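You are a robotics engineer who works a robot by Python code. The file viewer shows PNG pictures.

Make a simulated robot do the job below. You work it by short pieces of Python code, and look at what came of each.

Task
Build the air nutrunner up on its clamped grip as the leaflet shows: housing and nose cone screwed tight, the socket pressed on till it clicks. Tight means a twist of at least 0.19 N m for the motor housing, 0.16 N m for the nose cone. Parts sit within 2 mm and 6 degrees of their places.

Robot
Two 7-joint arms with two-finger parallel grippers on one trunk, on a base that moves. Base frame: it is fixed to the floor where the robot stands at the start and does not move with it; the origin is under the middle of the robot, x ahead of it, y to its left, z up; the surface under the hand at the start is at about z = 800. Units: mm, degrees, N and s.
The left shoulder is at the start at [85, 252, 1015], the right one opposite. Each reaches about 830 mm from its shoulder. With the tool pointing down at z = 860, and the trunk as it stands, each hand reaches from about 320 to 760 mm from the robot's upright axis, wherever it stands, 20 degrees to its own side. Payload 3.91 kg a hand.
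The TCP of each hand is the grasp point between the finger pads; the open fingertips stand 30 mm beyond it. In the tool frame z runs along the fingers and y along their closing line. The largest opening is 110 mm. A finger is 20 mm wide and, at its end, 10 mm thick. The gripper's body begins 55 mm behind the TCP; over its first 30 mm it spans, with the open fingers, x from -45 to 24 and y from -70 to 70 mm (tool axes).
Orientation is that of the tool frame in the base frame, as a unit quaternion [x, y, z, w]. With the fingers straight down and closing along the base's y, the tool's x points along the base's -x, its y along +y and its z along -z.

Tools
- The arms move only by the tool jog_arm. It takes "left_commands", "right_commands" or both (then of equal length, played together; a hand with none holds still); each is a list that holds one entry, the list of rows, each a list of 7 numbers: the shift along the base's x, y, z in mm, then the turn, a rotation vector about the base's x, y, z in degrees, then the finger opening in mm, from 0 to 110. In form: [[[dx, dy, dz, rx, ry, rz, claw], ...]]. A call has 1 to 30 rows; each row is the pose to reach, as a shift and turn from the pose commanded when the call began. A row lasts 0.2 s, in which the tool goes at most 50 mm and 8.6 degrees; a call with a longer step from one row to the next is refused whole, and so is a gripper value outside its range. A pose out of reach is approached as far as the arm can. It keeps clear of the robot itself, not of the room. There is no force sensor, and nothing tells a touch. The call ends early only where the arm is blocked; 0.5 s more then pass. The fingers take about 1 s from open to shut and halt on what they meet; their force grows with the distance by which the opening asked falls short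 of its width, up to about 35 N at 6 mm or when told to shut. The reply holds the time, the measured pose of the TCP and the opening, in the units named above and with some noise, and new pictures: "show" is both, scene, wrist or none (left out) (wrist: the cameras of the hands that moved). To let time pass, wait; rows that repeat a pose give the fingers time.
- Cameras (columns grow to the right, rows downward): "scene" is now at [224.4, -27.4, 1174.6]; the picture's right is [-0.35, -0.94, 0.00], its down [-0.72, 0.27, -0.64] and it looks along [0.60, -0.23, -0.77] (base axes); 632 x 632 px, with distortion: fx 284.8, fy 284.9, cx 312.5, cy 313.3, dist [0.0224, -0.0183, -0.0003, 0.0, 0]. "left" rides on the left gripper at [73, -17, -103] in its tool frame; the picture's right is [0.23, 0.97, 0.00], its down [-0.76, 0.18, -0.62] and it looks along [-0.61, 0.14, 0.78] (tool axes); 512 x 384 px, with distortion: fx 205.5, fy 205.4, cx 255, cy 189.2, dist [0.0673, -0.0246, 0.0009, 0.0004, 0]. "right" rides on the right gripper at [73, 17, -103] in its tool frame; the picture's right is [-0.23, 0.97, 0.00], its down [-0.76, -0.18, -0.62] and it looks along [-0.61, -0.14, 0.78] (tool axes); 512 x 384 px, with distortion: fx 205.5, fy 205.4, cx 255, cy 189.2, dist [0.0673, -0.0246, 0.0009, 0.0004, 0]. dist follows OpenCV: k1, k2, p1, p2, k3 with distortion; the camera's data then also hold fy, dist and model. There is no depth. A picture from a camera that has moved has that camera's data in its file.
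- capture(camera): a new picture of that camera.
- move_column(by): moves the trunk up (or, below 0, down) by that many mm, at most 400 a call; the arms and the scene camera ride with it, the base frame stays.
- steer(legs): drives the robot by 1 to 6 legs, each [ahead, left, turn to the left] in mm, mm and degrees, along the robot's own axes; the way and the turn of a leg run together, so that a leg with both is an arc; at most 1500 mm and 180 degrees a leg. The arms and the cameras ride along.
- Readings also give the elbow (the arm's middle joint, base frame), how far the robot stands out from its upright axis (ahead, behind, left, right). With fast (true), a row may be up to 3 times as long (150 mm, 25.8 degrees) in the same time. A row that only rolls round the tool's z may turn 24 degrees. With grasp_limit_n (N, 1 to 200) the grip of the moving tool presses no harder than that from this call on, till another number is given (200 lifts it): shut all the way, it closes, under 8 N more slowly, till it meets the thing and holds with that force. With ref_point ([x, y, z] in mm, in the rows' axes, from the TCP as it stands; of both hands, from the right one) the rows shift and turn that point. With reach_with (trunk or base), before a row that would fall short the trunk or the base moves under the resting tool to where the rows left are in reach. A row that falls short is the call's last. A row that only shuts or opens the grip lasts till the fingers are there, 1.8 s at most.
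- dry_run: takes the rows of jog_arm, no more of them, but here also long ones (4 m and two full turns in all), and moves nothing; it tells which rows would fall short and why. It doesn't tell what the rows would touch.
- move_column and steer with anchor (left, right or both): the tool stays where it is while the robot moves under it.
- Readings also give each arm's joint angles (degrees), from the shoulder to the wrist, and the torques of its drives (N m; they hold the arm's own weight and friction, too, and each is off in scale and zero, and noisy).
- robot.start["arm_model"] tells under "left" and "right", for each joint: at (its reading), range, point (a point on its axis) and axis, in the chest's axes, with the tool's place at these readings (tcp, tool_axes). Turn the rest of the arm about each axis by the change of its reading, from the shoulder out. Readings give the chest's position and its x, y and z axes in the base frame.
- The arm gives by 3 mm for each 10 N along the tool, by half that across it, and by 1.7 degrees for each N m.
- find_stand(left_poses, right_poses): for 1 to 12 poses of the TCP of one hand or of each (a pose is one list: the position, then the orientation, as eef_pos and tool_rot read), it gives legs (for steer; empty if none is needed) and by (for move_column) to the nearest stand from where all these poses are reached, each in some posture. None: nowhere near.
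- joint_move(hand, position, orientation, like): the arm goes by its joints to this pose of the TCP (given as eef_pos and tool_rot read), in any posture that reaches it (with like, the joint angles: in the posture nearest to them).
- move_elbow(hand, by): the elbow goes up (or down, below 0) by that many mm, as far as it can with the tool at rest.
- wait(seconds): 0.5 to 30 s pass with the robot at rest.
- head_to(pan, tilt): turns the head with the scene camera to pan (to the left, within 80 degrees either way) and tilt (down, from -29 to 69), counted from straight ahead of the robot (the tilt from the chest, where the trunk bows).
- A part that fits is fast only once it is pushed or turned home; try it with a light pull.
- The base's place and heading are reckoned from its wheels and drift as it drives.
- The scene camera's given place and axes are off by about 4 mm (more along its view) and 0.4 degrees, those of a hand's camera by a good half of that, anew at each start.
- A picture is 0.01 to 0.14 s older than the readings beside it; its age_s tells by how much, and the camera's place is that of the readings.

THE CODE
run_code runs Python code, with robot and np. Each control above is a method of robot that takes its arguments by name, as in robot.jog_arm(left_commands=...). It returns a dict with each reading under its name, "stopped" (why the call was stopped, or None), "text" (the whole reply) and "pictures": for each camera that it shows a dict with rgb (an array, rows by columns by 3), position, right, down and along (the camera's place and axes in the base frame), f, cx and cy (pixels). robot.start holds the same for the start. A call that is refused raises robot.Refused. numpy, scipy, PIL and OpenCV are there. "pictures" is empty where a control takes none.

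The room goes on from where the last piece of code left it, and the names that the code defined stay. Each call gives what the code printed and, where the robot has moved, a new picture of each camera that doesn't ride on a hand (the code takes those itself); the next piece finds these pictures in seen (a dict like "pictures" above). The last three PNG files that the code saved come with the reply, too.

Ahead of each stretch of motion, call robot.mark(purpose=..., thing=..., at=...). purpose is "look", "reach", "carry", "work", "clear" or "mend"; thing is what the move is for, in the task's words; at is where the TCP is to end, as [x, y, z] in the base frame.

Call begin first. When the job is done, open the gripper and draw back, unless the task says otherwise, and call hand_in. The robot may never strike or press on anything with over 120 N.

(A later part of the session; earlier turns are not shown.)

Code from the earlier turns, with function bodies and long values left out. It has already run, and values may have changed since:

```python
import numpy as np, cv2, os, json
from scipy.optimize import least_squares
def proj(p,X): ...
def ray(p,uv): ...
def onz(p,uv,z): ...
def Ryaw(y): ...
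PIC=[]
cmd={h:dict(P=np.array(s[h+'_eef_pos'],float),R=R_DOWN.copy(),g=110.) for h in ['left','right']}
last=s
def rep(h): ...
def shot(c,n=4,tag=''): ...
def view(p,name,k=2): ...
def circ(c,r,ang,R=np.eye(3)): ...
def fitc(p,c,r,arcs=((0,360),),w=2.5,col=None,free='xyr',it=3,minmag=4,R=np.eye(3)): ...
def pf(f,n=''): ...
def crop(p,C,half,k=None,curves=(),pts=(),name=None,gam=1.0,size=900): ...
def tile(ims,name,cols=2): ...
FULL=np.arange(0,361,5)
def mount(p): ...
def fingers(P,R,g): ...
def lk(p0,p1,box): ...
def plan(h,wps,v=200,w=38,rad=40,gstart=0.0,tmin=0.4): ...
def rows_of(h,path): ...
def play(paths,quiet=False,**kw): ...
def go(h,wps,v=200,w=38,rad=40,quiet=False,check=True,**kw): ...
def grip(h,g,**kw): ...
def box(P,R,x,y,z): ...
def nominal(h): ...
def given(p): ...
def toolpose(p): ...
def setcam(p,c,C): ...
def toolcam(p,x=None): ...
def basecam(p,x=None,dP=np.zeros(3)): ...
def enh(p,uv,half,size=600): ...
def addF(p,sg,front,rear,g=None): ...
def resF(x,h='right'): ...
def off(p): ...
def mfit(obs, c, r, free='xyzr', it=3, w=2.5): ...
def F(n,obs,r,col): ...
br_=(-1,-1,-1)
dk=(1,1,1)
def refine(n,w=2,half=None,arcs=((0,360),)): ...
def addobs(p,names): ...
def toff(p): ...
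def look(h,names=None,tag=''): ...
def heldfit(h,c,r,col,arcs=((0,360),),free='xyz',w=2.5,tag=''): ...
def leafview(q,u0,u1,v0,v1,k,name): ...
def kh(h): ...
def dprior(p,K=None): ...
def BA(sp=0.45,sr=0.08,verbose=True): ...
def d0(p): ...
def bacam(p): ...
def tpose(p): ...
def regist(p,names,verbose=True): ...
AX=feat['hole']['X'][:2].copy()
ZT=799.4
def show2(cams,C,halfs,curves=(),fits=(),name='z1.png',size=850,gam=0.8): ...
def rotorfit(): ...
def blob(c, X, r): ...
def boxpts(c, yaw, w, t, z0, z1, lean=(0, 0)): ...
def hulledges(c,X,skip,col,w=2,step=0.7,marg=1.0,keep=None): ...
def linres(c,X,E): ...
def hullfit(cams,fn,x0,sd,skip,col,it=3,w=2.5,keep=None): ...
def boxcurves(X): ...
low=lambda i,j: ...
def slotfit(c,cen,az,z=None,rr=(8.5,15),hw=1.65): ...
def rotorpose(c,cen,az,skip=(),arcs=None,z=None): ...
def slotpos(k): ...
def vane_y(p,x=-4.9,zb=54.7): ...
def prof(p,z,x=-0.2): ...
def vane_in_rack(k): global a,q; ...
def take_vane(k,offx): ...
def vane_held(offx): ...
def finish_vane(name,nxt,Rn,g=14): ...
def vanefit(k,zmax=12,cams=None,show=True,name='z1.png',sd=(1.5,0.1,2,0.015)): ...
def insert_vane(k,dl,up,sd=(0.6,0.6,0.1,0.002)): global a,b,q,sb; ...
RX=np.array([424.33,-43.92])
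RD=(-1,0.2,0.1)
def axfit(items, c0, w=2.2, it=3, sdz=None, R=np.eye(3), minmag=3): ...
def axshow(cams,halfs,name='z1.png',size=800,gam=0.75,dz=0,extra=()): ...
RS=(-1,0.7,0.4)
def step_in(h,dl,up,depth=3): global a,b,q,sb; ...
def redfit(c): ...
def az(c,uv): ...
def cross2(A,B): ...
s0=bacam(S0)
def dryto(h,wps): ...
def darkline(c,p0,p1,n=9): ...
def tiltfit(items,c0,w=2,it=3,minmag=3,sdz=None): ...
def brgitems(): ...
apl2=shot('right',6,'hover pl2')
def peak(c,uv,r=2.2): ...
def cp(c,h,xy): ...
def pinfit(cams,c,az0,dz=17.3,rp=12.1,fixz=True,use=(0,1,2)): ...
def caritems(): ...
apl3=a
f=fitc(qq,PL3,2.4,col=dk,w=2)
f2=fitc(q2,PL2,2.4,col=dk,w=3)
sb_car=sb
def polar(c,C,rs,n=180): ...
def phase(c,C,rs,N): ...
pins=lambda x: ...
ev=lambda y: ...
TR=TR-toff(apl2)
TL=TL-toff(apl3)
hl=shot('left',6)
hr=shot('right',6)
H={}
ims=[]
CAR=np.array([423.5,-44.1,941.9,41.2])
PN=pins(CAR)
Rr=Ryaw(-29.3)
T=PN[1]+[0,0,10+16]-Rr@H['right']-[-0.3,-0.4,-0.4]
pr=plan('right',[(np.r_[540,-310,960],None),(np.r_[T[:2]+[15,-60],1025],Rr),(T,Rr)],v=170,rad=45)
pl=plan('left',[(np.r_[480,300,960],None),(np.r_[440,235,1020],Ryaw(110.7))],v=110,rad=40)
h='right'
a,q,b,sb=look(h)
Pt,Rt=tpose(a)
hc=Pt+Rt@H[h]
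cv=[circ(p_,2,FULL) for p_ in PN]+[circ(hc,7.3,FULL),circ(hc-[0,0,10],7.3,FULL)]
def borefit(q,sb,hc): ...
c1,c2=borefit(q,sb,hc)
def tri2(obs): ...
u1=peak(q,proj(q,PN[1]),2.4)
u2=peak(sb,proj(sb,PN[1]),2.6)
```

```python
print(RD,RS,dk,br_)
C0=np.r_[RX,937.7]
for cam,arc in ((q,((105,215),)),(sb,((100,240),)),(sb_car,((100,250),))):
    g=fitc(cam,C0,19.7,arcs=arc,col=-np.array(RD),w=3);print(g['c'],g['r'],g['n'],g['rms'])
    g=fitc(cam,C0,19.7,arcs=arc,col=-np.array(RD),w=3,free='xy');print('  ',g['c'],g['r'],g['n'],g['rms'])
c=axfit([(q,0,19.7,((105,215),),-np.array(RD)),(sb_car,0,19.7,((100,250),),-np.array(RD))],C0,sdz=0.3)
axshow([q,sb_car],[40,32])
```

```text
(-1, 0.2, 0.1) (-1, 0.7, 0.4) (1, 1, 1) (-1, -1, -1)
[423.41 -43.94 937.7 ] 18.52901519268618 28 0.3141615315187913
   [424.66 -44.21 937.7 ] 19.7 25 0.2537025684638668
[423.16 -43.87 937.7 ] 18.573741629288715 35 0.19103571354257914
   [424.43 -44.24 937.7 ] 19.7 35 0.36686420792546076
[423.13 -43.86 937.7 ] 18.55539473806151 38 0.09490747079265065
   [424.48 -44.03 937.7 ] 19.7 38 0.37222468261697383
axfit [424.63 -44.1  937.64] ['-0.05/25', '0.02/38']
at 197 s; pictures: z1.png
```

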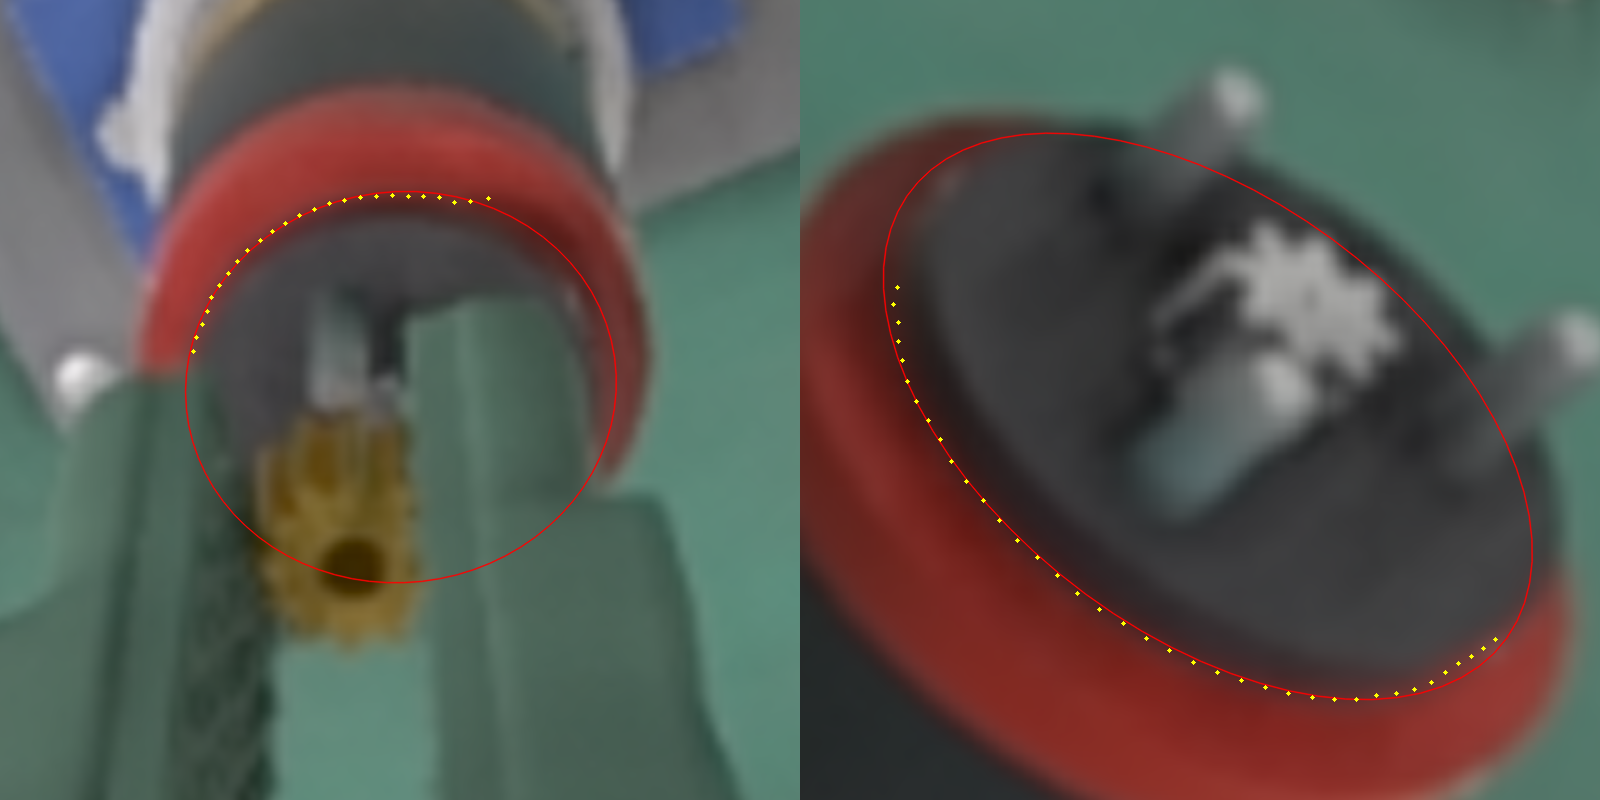

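```python
CAR=np.array([423.1,-44.0,941.9,41.2]);PN=pins(CAR);H['right']=np.array([-4.15,0.15,22.15])
def hover(h,k,up=2.5):
    global a,q,b,sb,hc
    Pt,Rt=tpose(a);hc=Pt+Rt@H[h];d=PN[k]+[0,0,10+up]-hc;print('move',d)
    go(h,[(cmd[h]['P']+d,None)],v=25,quiet=True)
    a,q,b,sb=look(h);Pt,Rt=tpose(a);hc=Pt+Rt@H[h];print('held',hc,'to pin',PN[k]+[0,0,10]-hc)
hover('right',1)
c1,c2=borefit(q,sb,hc);print('bore',tri2([(q,proj(q,c1)),(sb,proj(sb,c2))]))
cv=[circ(PN[1],2,FULL),circ(PN[1]-[0,0,17.3],2,FULL),circ(hc,2.4,FULL),circ(hc-[0,0,10],7.3,FULL)]
tile([crop(q,PN[1],30,size=700,gam=0.7,curves=cv),crop(sb,PN[1]+[0,0,2],30,size=700,gam=0.7,curves=cv)],'v.png',2)
```

```text
move [ -1.25  -0.12 -13.12]
NOTE ["right joints allow a turn about the tool's z of: [240.0, -110.0]"]
regist right [ 0.09 -0.93 -0.39  0.04 -0.07 -0.05] {'s1': 0.04, 's3': 0.12, 's4': 0.07, 'h2': 0.52, 'nose': 0.2, 'pl1': 0.14}
regist scene [ 0.01 -0.51 -0.01 -0.05  0.01 -0.05] {'s1': 0.13, 's2': 0.09, 's3': 0.19, 's4': 0.08, 'h2': 0.17, 'sock': 0.06, 'green': 0.06, 'pl1': 0.09}
held [411.51 -41.23 971.97] to pin [ 0.14  1.13 -2.77]
[411.58 -41.28 971.97] 2.4660310417683506 [411.46 -41.05 971.97] 2.4106206094104943 90
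bore (array([411.66, -41.25, 971.78]), [array([ 0.11, -0.11]), array([0.18, 0.05])])
at 199 s; pictures: scene, v.png
```

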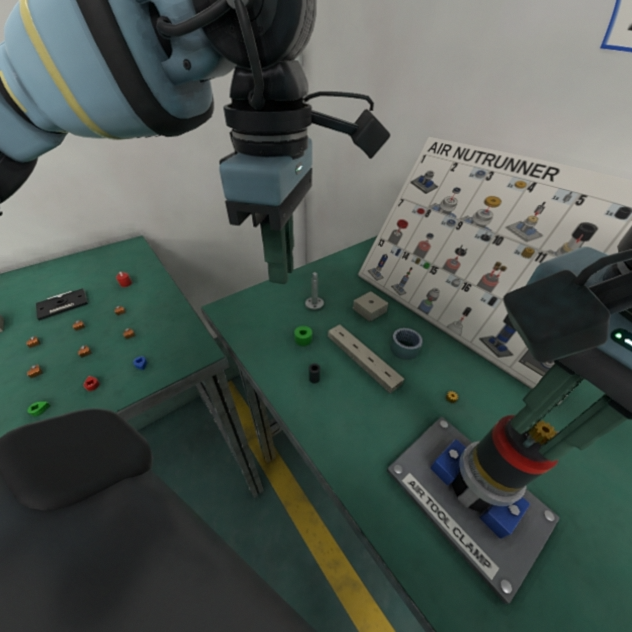

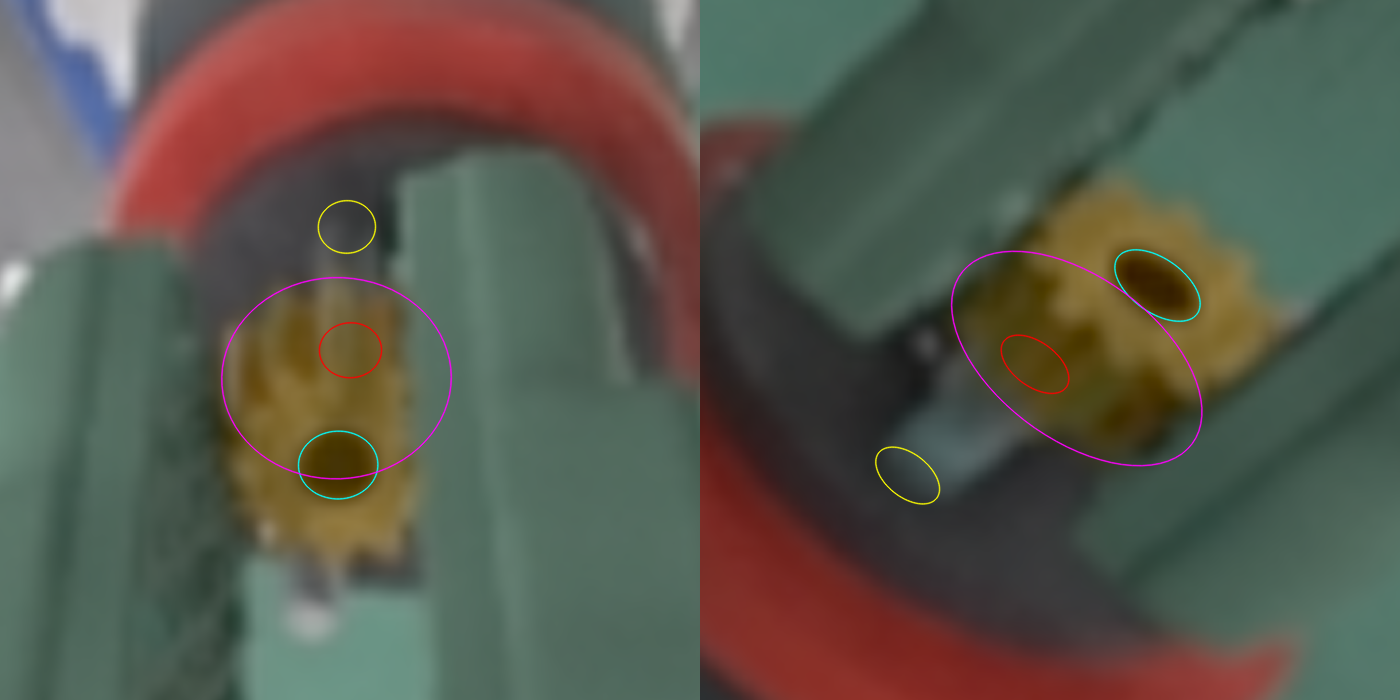

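```python
cv=[circ(p_,2,FULL) for p_ in PN]+[circ(p_-[0,0,17.3],2,FULL) for p_ in PN]+[circ(CAR[:3],18.6,FULL),circ(CAR[:3]-[0,0,4.2],18.6,FULL)]
tile([crop(sb_car,np.r_[AX,945],30,size=800,gam=0.55,curves=cv),crop(sb_car,np.r_[AX,945],30,size=800,gam=0.55)],'v.png',2)
uv=peak(q,proj(q,PN[2]),2.6);print(onz(q,uv,959.2),PN[2]);print(tri2([(q,uv),(sb_car,peak(sb_car,proj(sb_car,PN[2]),2.6))]))
```

```text
[425.83 -56.39 959.2 ] [425.45 -55.87 959.2 ]
(array([426.37, -56.73, 958.11]), [array([ 0.13, -0.16]), array([0.28, 0.05])])
at 199 s; pictures: v.png
```

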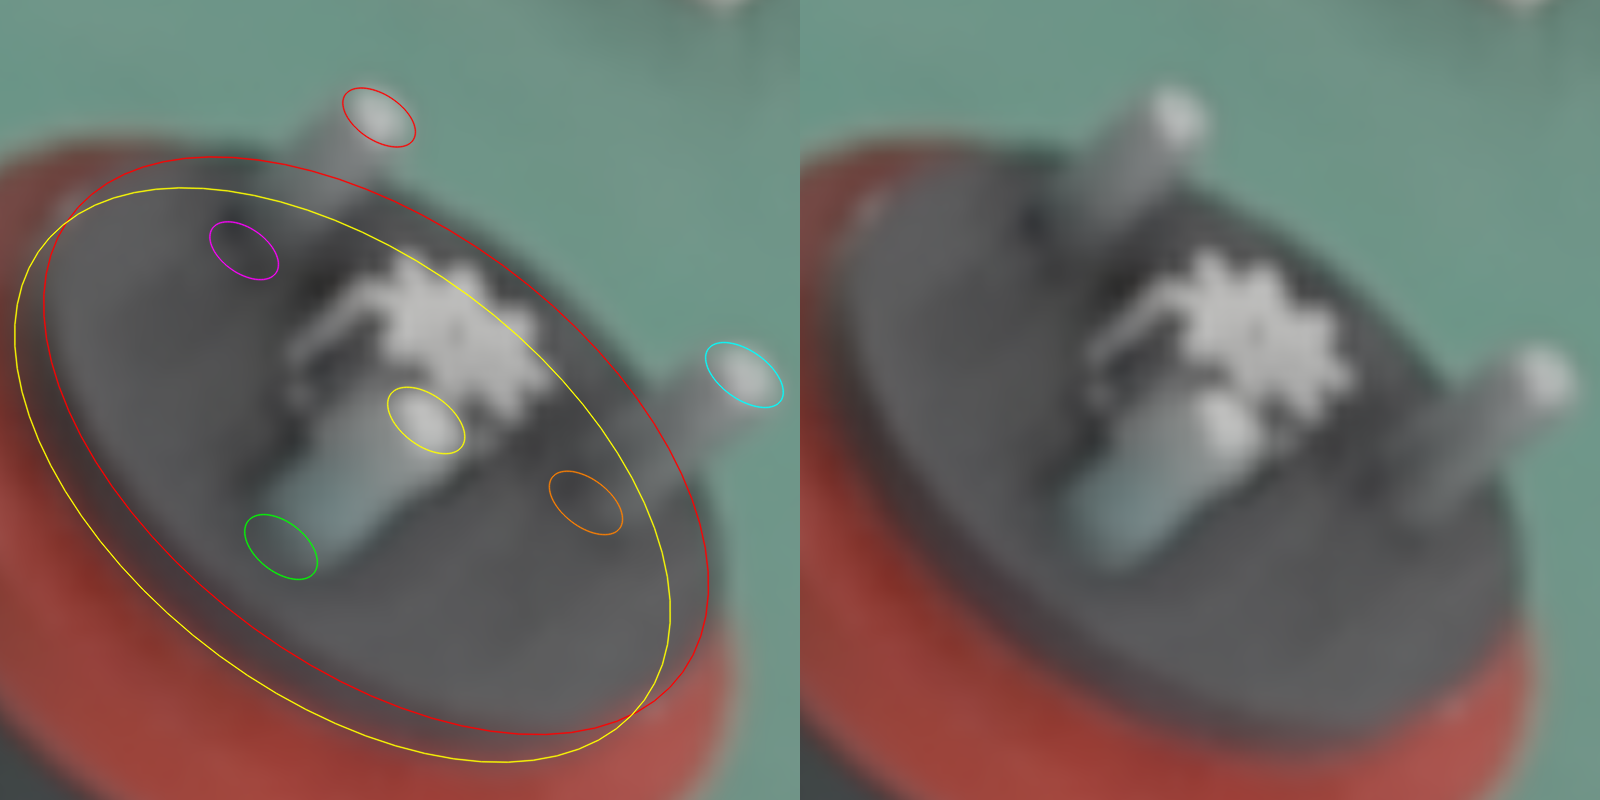

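```python
C1=np.r_[423.7,-44.2,941.9]
c=axfit([(sb_car,0,19,((-62,25),),(0,-1,0)),(sb_car,0,19,((110,225),),(1,1,1)),(sb_car,0,19,((250,275),),(-1,0,0)),(sb_car,0,19,((45,70),),(0,-1,0))],C1,sdz=0.1)
E=np.concatenate([e for e in axfit.last[1] if len(e)]);X=np.array([onz(sb_car,e,941.9) for e in E])
o=least_squares(lambda v:np.linalg.norm(X[:,:2]-v[:2],axis=1)-v[2],[423.7,-44.2,19],loss='soft_l1',f_scale=0.2);print(o.x,np.abs(o.fun).mean())
for dz in (17.3,16.8,16.3,15.8): x=pinfit([sb_car],np.r_[RX,941.9],41.3,dz=dz,fixz=True)
axshow([sb_car],[30],gam=0.55)
```

```text
axfit [420.68 -42.47 941.9 ] ['-0.47/5', '-0.03/27', '-', '-0.07/5']
[420.51 -42.32  18.8 ] 0.21275306584287793
pinfit [422.97 -44.07 941.9   41.16] [ 0.12  0.02  0.01  0.03 -0.12 -0.04  0.  ]
pinfit [423.4  -44.28 941.9   41.16] [ 0.14  0.05  0.02  0.02 -0.16 -0.05  0.01]
pinfit [423.83 -44.48 941.9   41.15] [ 0.16  0.08  0.03 -0.   -0.2  -0.06  0.01]
pinfit [424.26 -44.69 941.9   41.15] [ 0.18  0.12  0.04 -0.02 -0.24 -0.07  0.01]
at 199 s; pictures: z1.png
```

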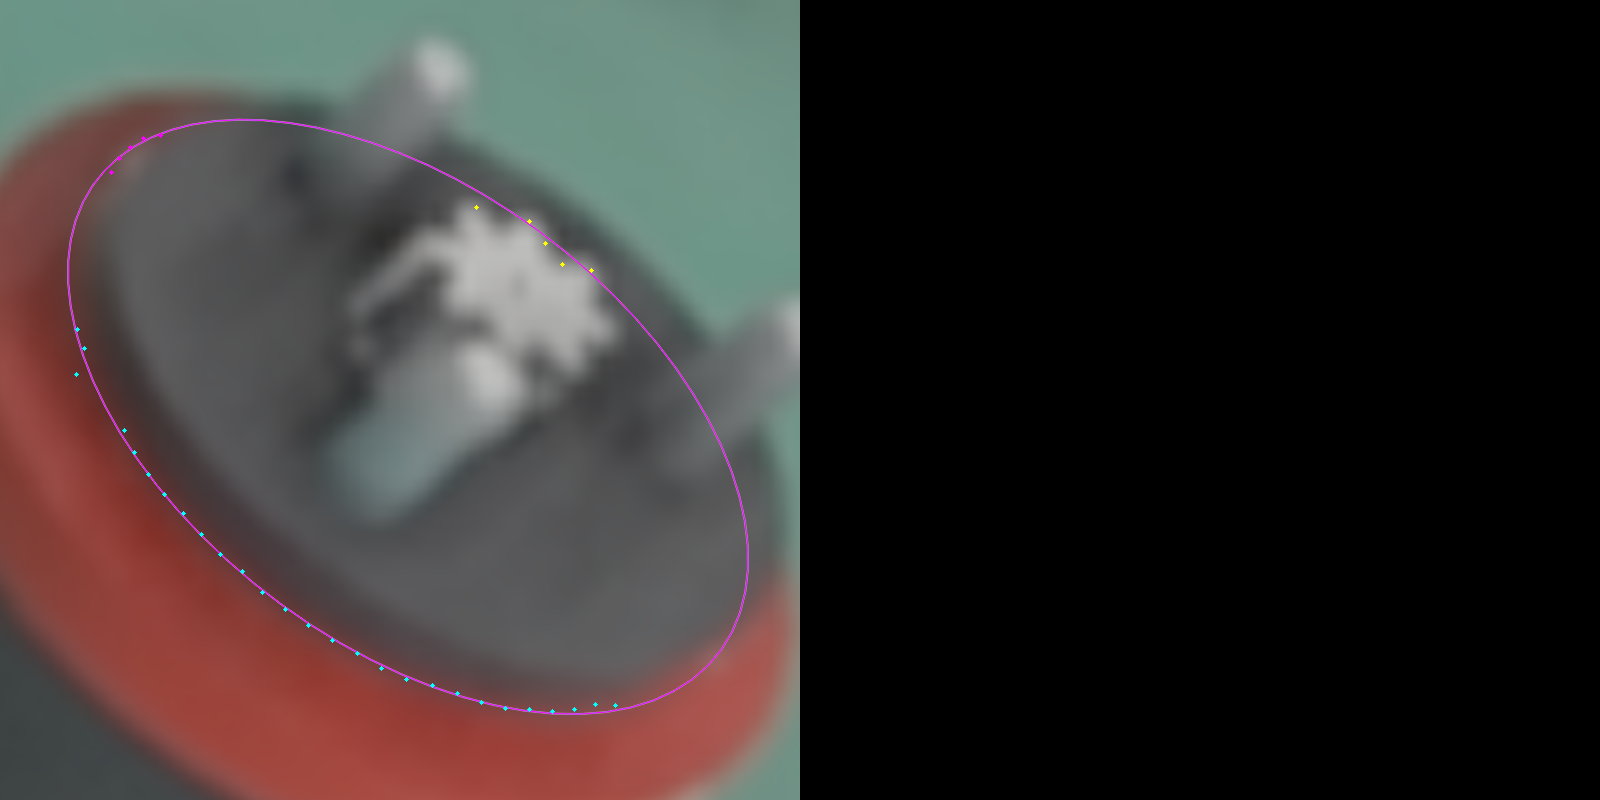

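```python
c=axfit([(sb_car,0,19,((-40,25),),(0,1,0)),(sb_car,0,19,((100,200),),(-.3,-1,-1)),(sb_car,0,19,((235,275),),(1,0,0)),(sb_car,0,19,((-80,-62),),(0,1,0))],C1,sdz=0.1,minmag=2)
E=np.concatenate([e for e in axfit.last[1] if len(e)]);X=np.array([onz(sb_car,e,941.9) for e in E])
o=least_squares(lambda v:np.linalg.norm(X[:,:2]-v[:2],axis=1)-v[2],[423.7,-44.2,19],loss='soft_l1',f_scale=0.2);print(o.x,np.abs(o.fun).mean())
axshow([sb_car],[30],gam=0.55)
```

```text
axfit [424.54 -44.46 941.9 ] ['-0.31/14', '-0.16/25', '-0.19/10', '-0.04/5']
[424.4  -44.54  18.78] 0.10806692211410855
at 199 s; pictures: z1.png
```

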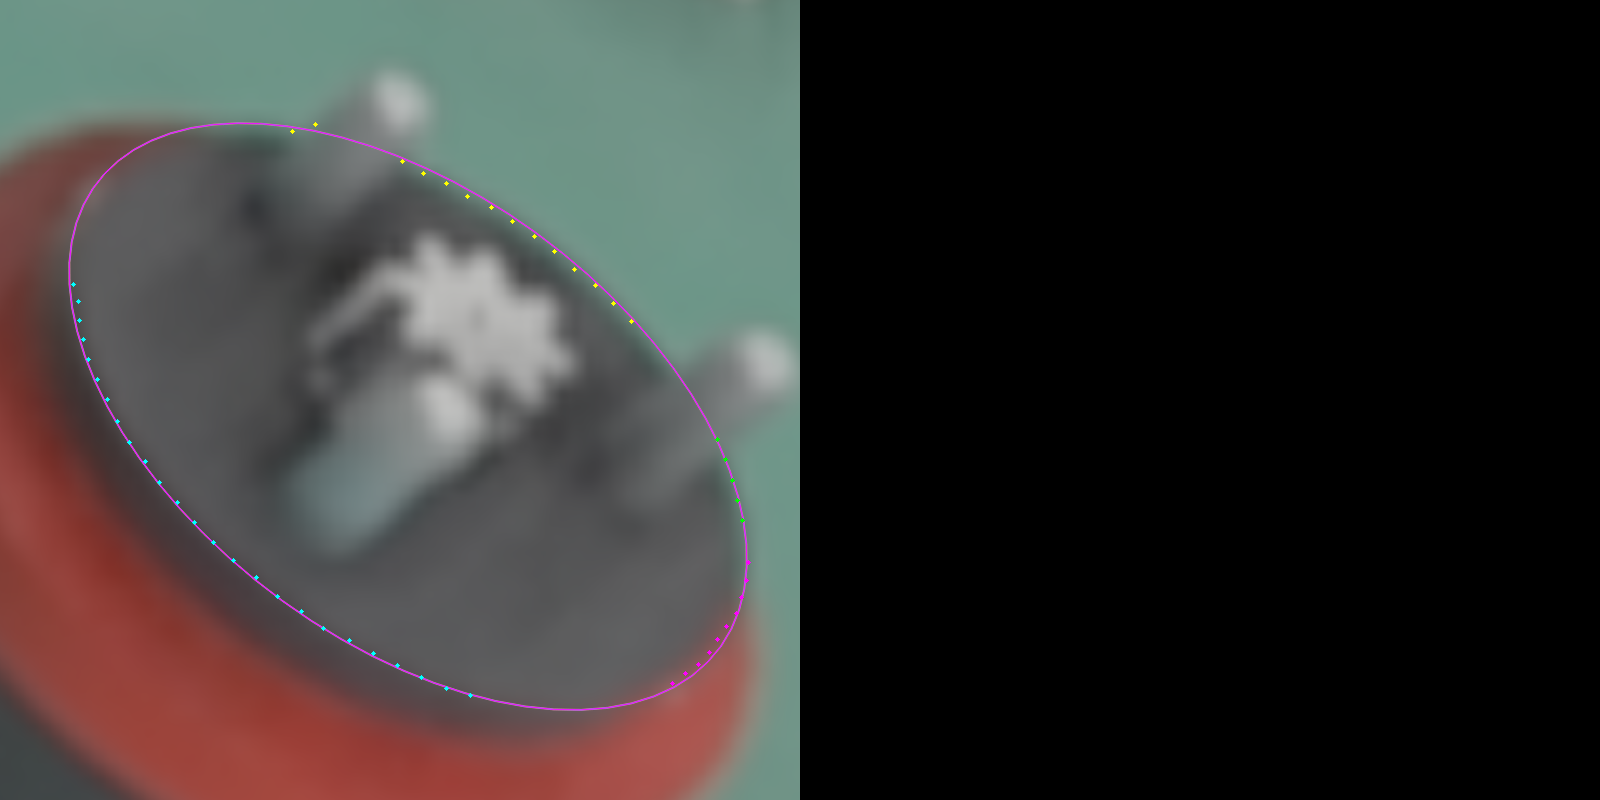

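```python
CAR=np.array([423.9,-44.45,942.3,41.2])
pins=lambda x:[x[:3]+[12.1*np.cos(np.radians(x[3]+120*k)),12.1*np.sin(np.radians(x[3]+120*k)),15.9] for k in range(3)]
PN=pins(CAR);print(PN[1],hc)
dz=step_in('right',[0.65,0.35],hc[2]-10-PN[1][2],depth=4)
Pt,Rt=tpose(a);hc=Pt+Rt@H[h];print('held',hc,'to pin',PN[1]+[0,0,10]-hc)
c1,c2=borefit(q,sb,hc)
cv=[circ(PN[1],2,FULL),circ(PN[1]-[0,0,15.9],2,FULL),circ(hc,2.4,FULL),circ(hc-[0,0,10],7.3,FULL)]
tile([crop(q,PN[1],30,size=700,gam=0.7,curves=cv),crop(sb,PN[1]+[0,0,2],30,size=700,gam=0.7,curves=cv)],'v.png',2)
```

```text
[412.45 -40.55 958.2 ] [411.51 -41.23 971.97]
NOTE ["right joints allow a turn about the tool's z of: [240.0, -110.0]"]
regist right [-0.11 -0.71 -0.37  0.01  0.01  0.02] {'s1': 0.07, 's3': 0.08, 's4': 0.24, 'nose': 0.18, 'pl1': 0.13}
regist scene [ 0.05 -0.48 -0.08 -0.07  0.02 -0.05] {'s1': 0.13, 's2': 0.1, 's3': 0.15, 's4': 0.04, 'h2': 0.13, 'sock': 0.01, 'pl1': 0.07}
went down 7.81 of 7.77 dtau [ 0.03 -0.04  0.05  0.2   0.07 -0.01  0.01] [ 0.4  -0.76 -0.7 ]
held [412.16 -40.21 964.16] to pin [ 0.29 -0.34  4.04]
[412.29 -40.29 964.16] 2.339930111329541 [411.93 -40.06 964.16] 2.358194926146503 90
at 200 s; pictures: scene, v.png
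```

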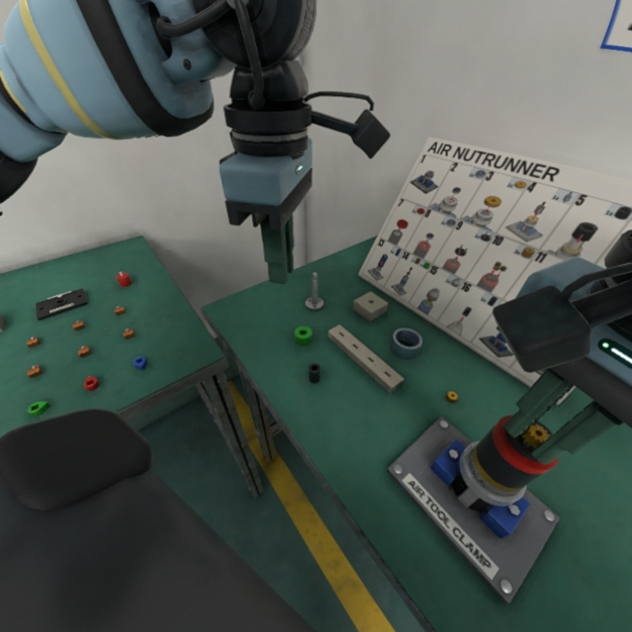

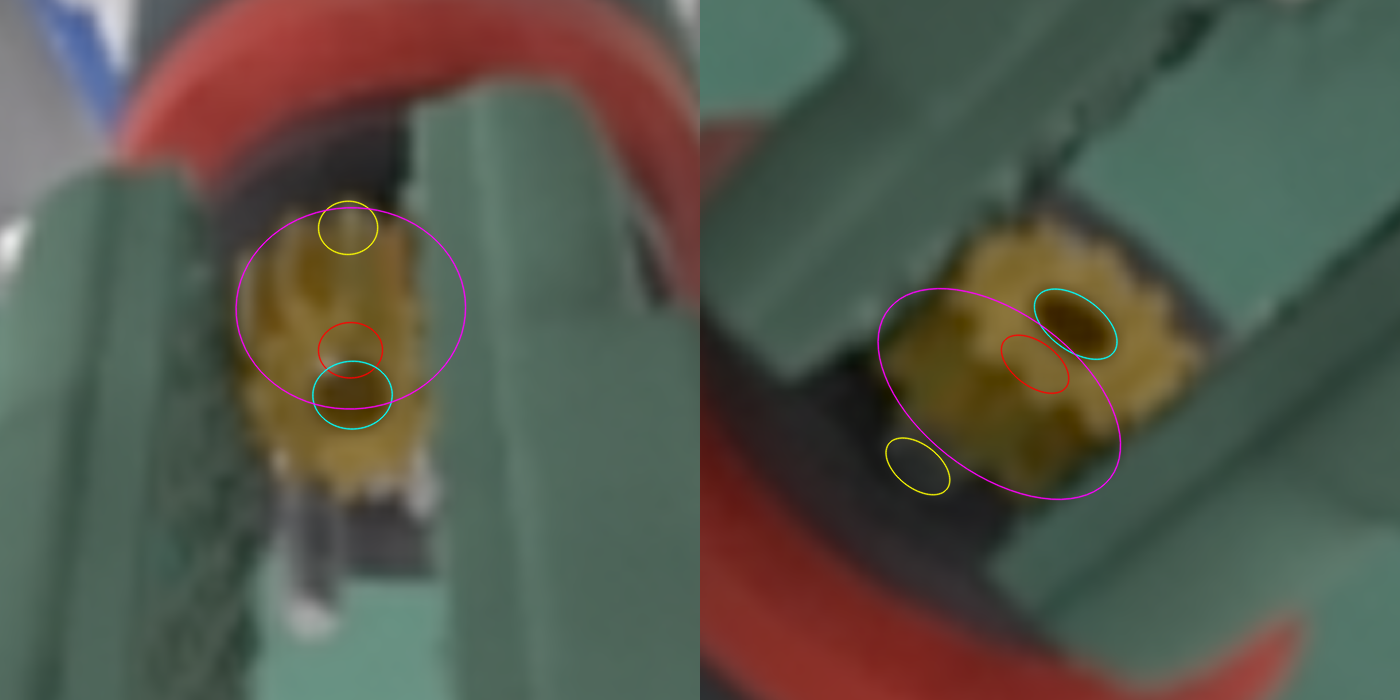

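```python
def lower(h,d,dl=(0,0),v=12):
    global a,q,b,sb,hc
    z0=tpose(a)[0][2];t0=np.array(last[h+'_joint torques'])
    go(h,[(cmd[h]['P']+[dl[0],dl[1],-d],None)],v=v,quiet=True)
    a,q,b,sb=look(h);Pt,Rt=tpose(a);hc=Pt+Rt@H[h]
    print('went down %.2f of %.2f'%(z0-Pt[2],d),'dtau',(np.array(last[h+'_joint torques'])-t0).round(2),toff(a),'held',hc)
lower('right',11.6,(0.1,-0.1))
c1,c2=borefit(q,sb,hc)
cv=[circ(PN[1],2,FULL),circ(hc,2.4,FULL),circ(hc-[0,0,10],7.3,FULL)]
tile([crop(q,PN[1],30,size=700,gam=0.7,curves=cv),crop(sb,PN[1]+[0,0,-4],30,size=700,gam=0.7,curves=cv)],'v.png',2)
```

```text
NOTE ["right joints allow a turn about the tool's z of: [240.0, -110.0]"]
regist right [-0.02 -0.52  0.38 -0.01 -0.03  0.07] {'s1': 0.1, 's3': 0.06, 's4': 0.13, 'h2': 0.18, 'nose': 0.08, 'pl1': 0.11}
regist scene [ 0.14 -0.45 -0.11 -0.07  0.01 -0.05] {'s1': 0.13, 's2': 0.08, 's3': 0.19, 's4': 0.06, 'h2': 0.15, 'sock': 0.02, 'pl1': 0.06}
went down 11.56 of 11.60 dtau [-0.73 -0.13 -0.48  0.33 -0.17 -0.03  0.02] [ 0.31 -0.88 -0.66] held [412.17 -40.42 952.6 ]
[412.38 -40.88 952.6 ] 2.3619981877679734 [412.49 -41.77 952.6 ] 3.43293823263573 76
at 202 s; pictures: scene, v.png
```

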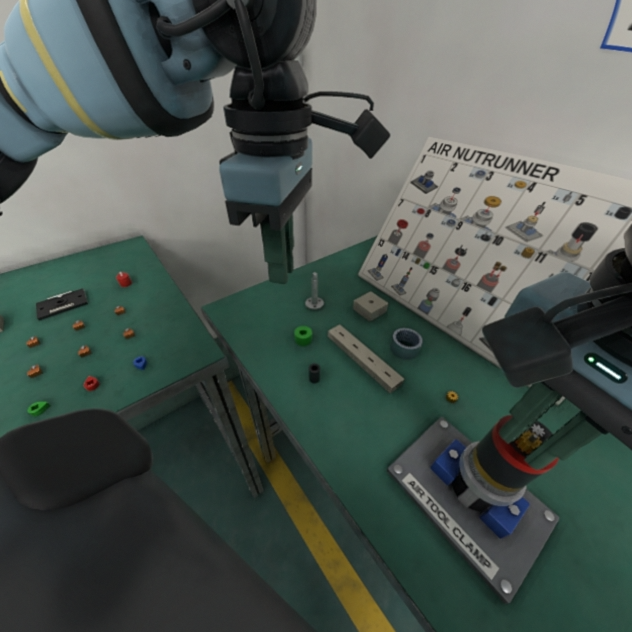

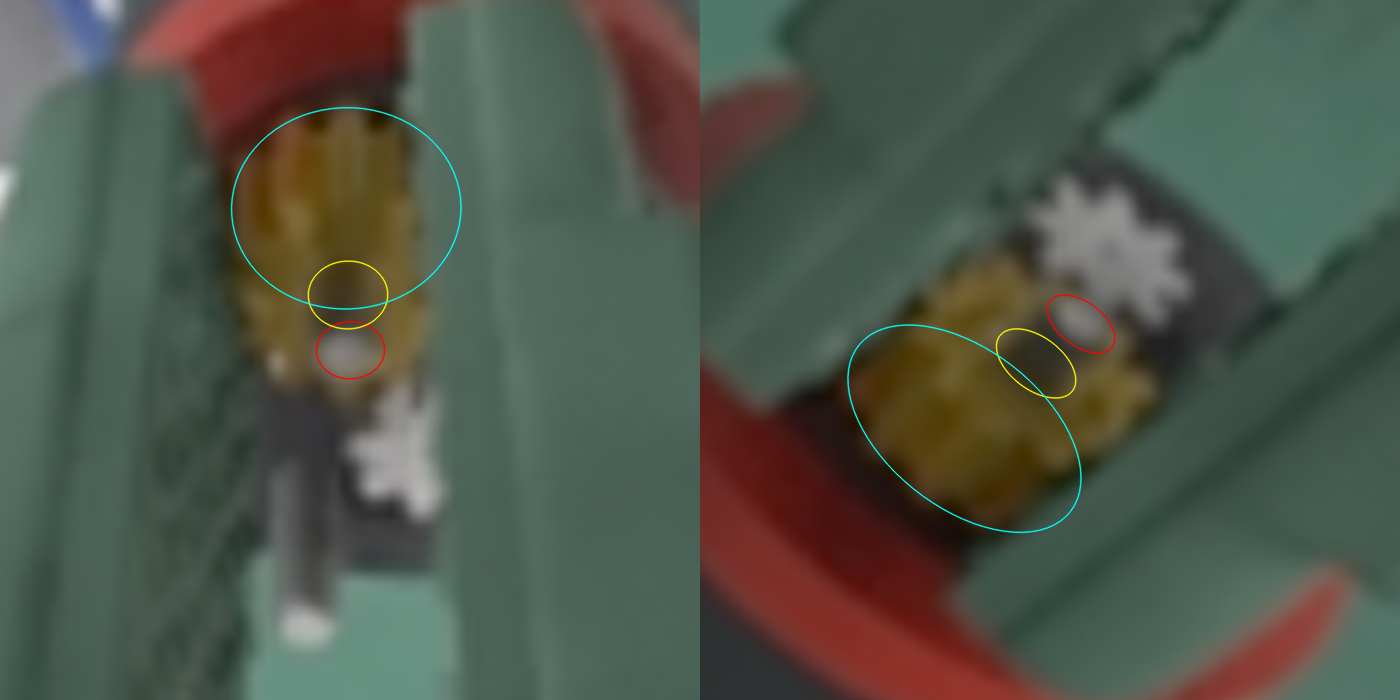

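```python
print([(p['id'],p['cam'],p['tag'],round(p['time'])) for p in PIC if p['time']<20])
HS=np.array([325,-490,ZT])
c=s0 if 'f32' in s0 else None
print(proj(s0,HS),proj(s0,HS+[0,0,128]))
ims=[crop(s0,HS+[0,0,60],70,size=700,gam=0.7,curves=[circ(HS,29,FULL),circ(HS+[0,0,128],29,FULL)])]
best=[]
for p in PIC:
    try:
        cam=bacam(p);u=proj(cam,HS+[0,0,60]);d=(HS+[0,0,60]-cam['position']);hh,ww=p['f32'].shape[:2]
        if d@cam['along']>0.5*np.linalg.norm(d) and 30<u[0]<ww-30 and 30<u[1]<hh-30: best.append((round(np.linalg.norm(d)),p['id'],p['cam'],u.round()))
    except Exception as e: pass
print(sorted(best,key=lambda t:t[0])[:12])
tile(ims,'v.png',1)
```

```text
[(0, 'scene', 'start', 0), (1, 'left', 'start', 0), (2, 'right', 'start', 0), (3, 'right', 'above brg1', 6), (4, 'scene', 'above brg1', 6), (5, 'left', 'still', 6), (6, 'right', 'hover brg1', 8), (7, 'scene', '', 8), (8, 'right', 'grip brg1', 10), (9, 'right', 'hover grip', 14), (10, 'scene', 'hover grip', 14), (11, 'right', 'low grip', 16), (12, 'scene', 'low grip', 16), (13, 'right', 'in pocket', 17), (14, 'scene', '', 17), (15, 'right', 'released', 18), (16, 'scene', '', 18)]
[564.12 341.98] [632.52 283.54]
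[(266, 22, 'right', array([388., 330.])), (273, 21, 'right', array([378., 309.])), (282, 23, 'right', array([367., 282.])), (300, 18, 'right', array([317., 346.])), (307, 17, 'right', array([313., 318.])), (551, 123, 'right', array([ 32., 249.])), (553, 121, 'right', array([ 36., 246.])), (560, 119, 'right', array([ 41., 239.])), (564, 12, 'scene', array([592., 318.])), (564, 14, 'scene', array([592., 318.])), (564, 20, 'scene', array([593., 317.])), (565, 0, 'scene', array([593., 318.]))]
at 202 s; pictures: v.png
```

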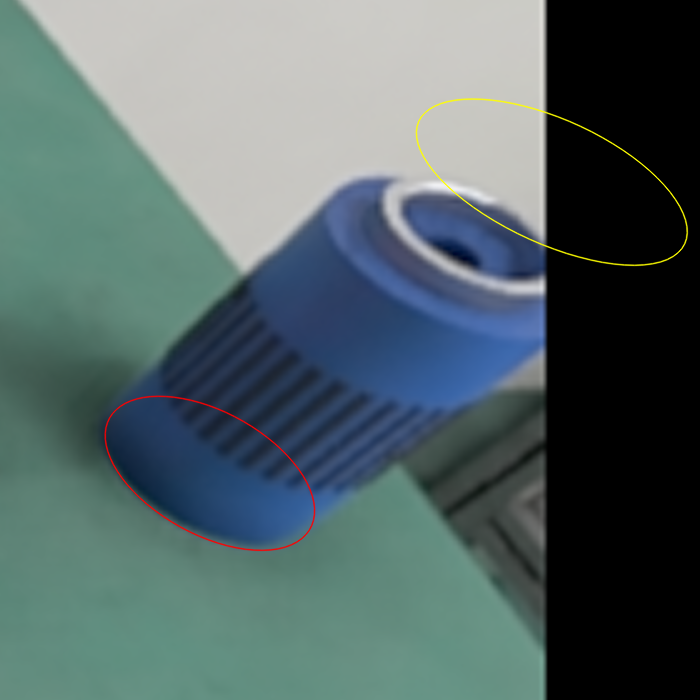

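```python
cams=[bacam(PIC[i]) for i in (22,17,123)]+[s0]
cv=[circ(HS,29,FULL),circ(HS+[0,0,96],29,FULL),circ(HS+[0,0,105],19,FULL)]
tile([crop(c,HS+[0,0,55],hh,size=600,gam=0.7,curves=cv) for c,hh in zip(cams,(65,60,40,65))],'v.png',2)
```

```text
at 202 s; pictures: v.png
```

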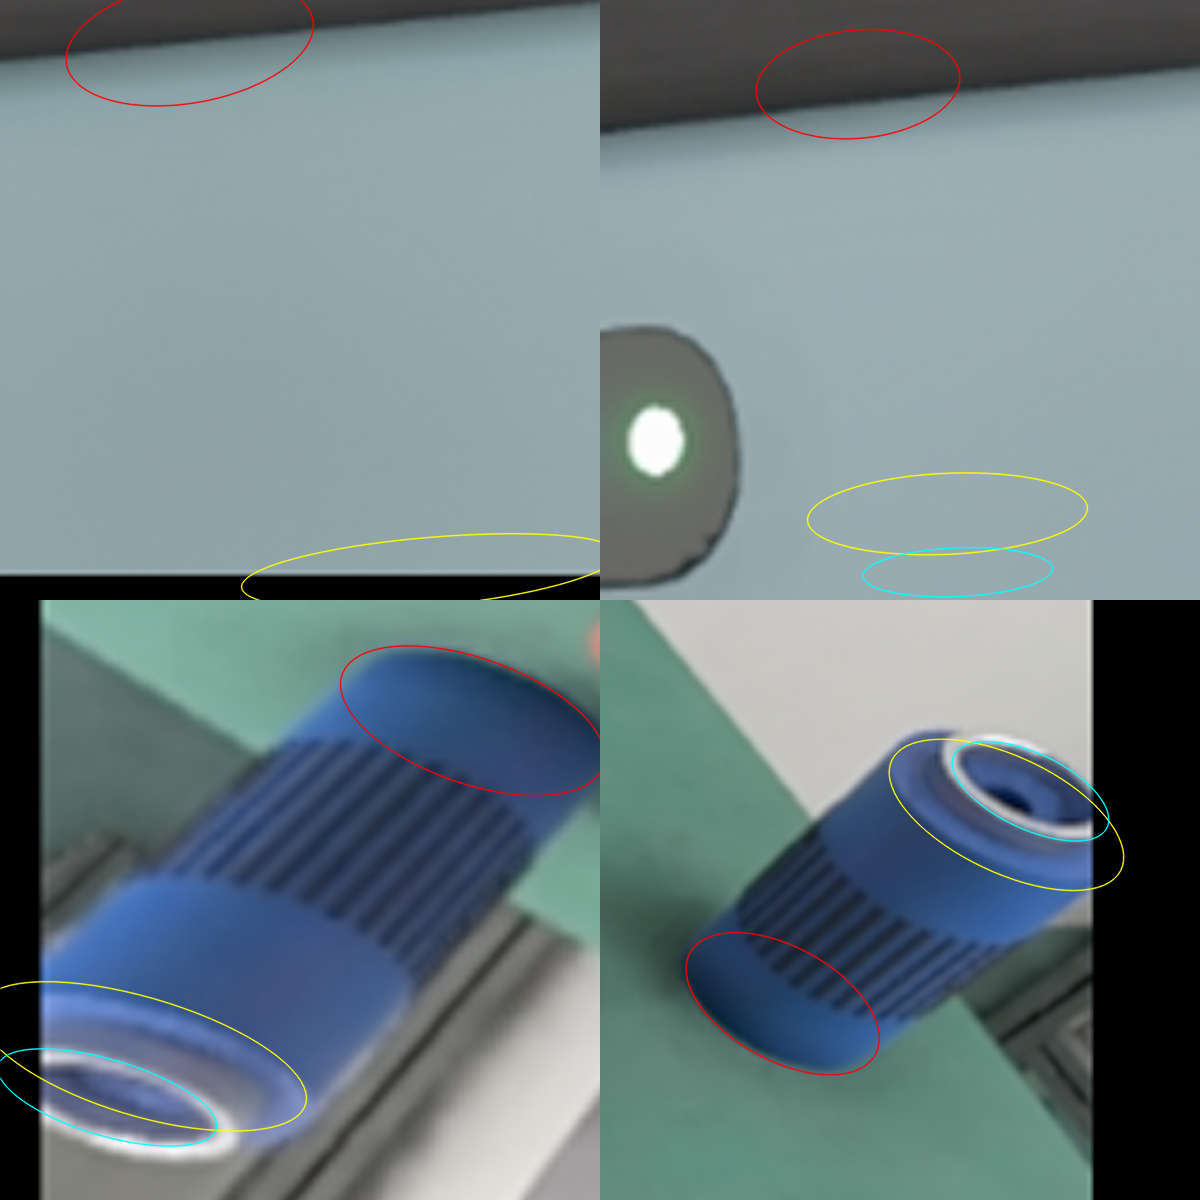

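```python
print([k for k in last if k!='text'])
qr=np.array(last['right_joint angles']) if 'right_joint angles' in last else None
print(qr)
for y in (-19,-60,-109):
    print(y,dryto('right',[(np.r_[400,-200,1020],Ryaw(-30)),(np.r_[325,-490,965],Ryaw(y)),(np.r_[325,-490,880],Ryaw(y))]))
```

```text
['stopped', 'time', 'left_eef_pos', 'left_tool_rot', 'left_opening', 'left_joint angles', 'left_joint torques', 'left_elbow', 'right_eef_pos', 'right_tool_rot', 'right_opening', 'right_joint angles', 'right_joint torques', 'right_elbow', "right joints allow a turn about the tool's z of", 'trunk travel left (down, up)', 'robot x, y, heading', 'stands out', 'chest position', 'chest axes', 'head pan, tilt', 'pictures']
[146.5  21.  -85.4 109.9 -67.1  94.5 -60.1]
-19 every row is in reach
-60 every row is in reach
-109 every row is in reach
at 202 s; pictures: scene
```

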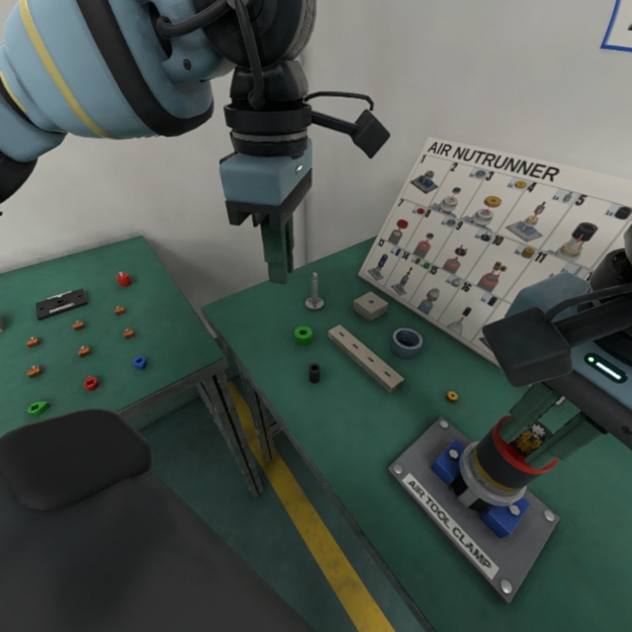

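```python
robot.mark(purpose='clear',thing='planet gear',at=[330,-485,968])
grip('right',20,quiet=True)
P0=cmd['right']['P'].copy()
pr=plan('right',[(P0+[0,0,45],None,20),(np.r_[400,-200,1025],None,90),(np.r_[330,-450,990],None,90),(np.r_[325,-490,968],None,90)],v=210,rad=30)
n1=8
play({'right':pr[:n1]},quiet=True) if False else None
H['left']=np.array([-3.5,0.0,22.2])
Rl=Ryaw(110.7);T=PN[2]+[0,0,10+14]-Rl@H['left']-[-0.3,-0.6,-0.3]
pl=plan('left',[(np.r_[T[:2]+[0,30],1022],None),(T,Rl)],v=170,rad=20)
pl=[(cmd['left']['P'],cmd['left']['R'],0)]*7+pl
n=max(len(pl),len(pr));print(len(pl),len(pr),[round(np.linalg.norm(pl[min(i,len(pl)-1)][0]-pr[min(i,len(pr)-1)][0])) for i in range(n)])
robot.mark(purpose='carry',thing='planet gear',at=T.tolist())
play({'left':pl,'right':pr})
ahs=shot('right',6)
h='left';a,q,b,sb=look(h)
Pt,Rt=tpose(a);hc=Pt+Rt@H[h];print('held',hc)
cv=[circ(p_,2,FULL) for p_ in PN]+[circ(hc,7.3,FULL),circ(hc-[0,0,10],7.3,FULL),circ(hc,2.4,FULL)]
tile([crop(q,PN[2],45,size=700,gam=0.7,curves=cv),crop(sb,PN[2]+[0,0,0],45,size=700,gam=0.7,curves=cv)],'v.png',2)
view(ahs,'hs.png')
```

```text
NOTE ["right joints allow a turn about the tool's z of: [240.0, -110.0]"]
19 15 [277, 277, 305, 346, 386, 426, 466, 499, 518, 528, 537, 547, 555, 550, 528, 498, 469, 451, 445]
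NOTE ['right hand out of reach, approached as far as the arm can: row 12 (row 12: joint 1, 6 at its end (1 is at the shoulder); short by 9.0 mm and 0.0 degrees)', "left joints allow a turn about the tool's z of: [180.0, -170.0]", "right joints allow a turn about the tool's z of: [270.0, -60.0]"]
left t 206.0 pos [ 434.8  116.9 1019.6] err [  7.01 175.89  14.9 ] rot err [ 0.22  0.12 -0.18] open 12.4 stopped None
   q [154.9, 32.6, -90.3, 108.1, -61.0, 97.0, 7.8] tau [13.84, -1.14, 7.99, -2.85, -0.08, 0.1, 0.05] chest [70.0, 0.0, 1023.1] [-3.2, 0.6, 0.3]
right t 206.0 pos [ 341.5 -412.2  994.1] err [16.5 77.8 26.1] rot err [-0.03 -0.11  0.01] open 89.8 stopped None
   q [168.1, 86.6, -99.3, 125.5, -66.9, 115.1, -106.9] tau [6.74, -8.61, 6.26, -2.62, -0.01, 0.23, 0.03] chest [70.0, 0.0, 1023.1] [-3.2, 0.6, 0.3]
regist left [ 0.36 -0.03 -0.6  -0.02 -0.06  0.04] {'s3': 0.11, 'sock': 0.09, 'green': 0.06}
regist scene [ 0.18 -0.35 -0.22 -0.11  0.01 -0.04] {'s1': 0.14, 's2': 0.08, 's3': 0.14, 's4': 0.07, 'h2': 0.22, 'sock': 0.05, 'green': 0.12, 'pl1': 0.15}
held [433.55 119.46 996.97]
at 206 s; pictures: scene, v.png, hs.png
```

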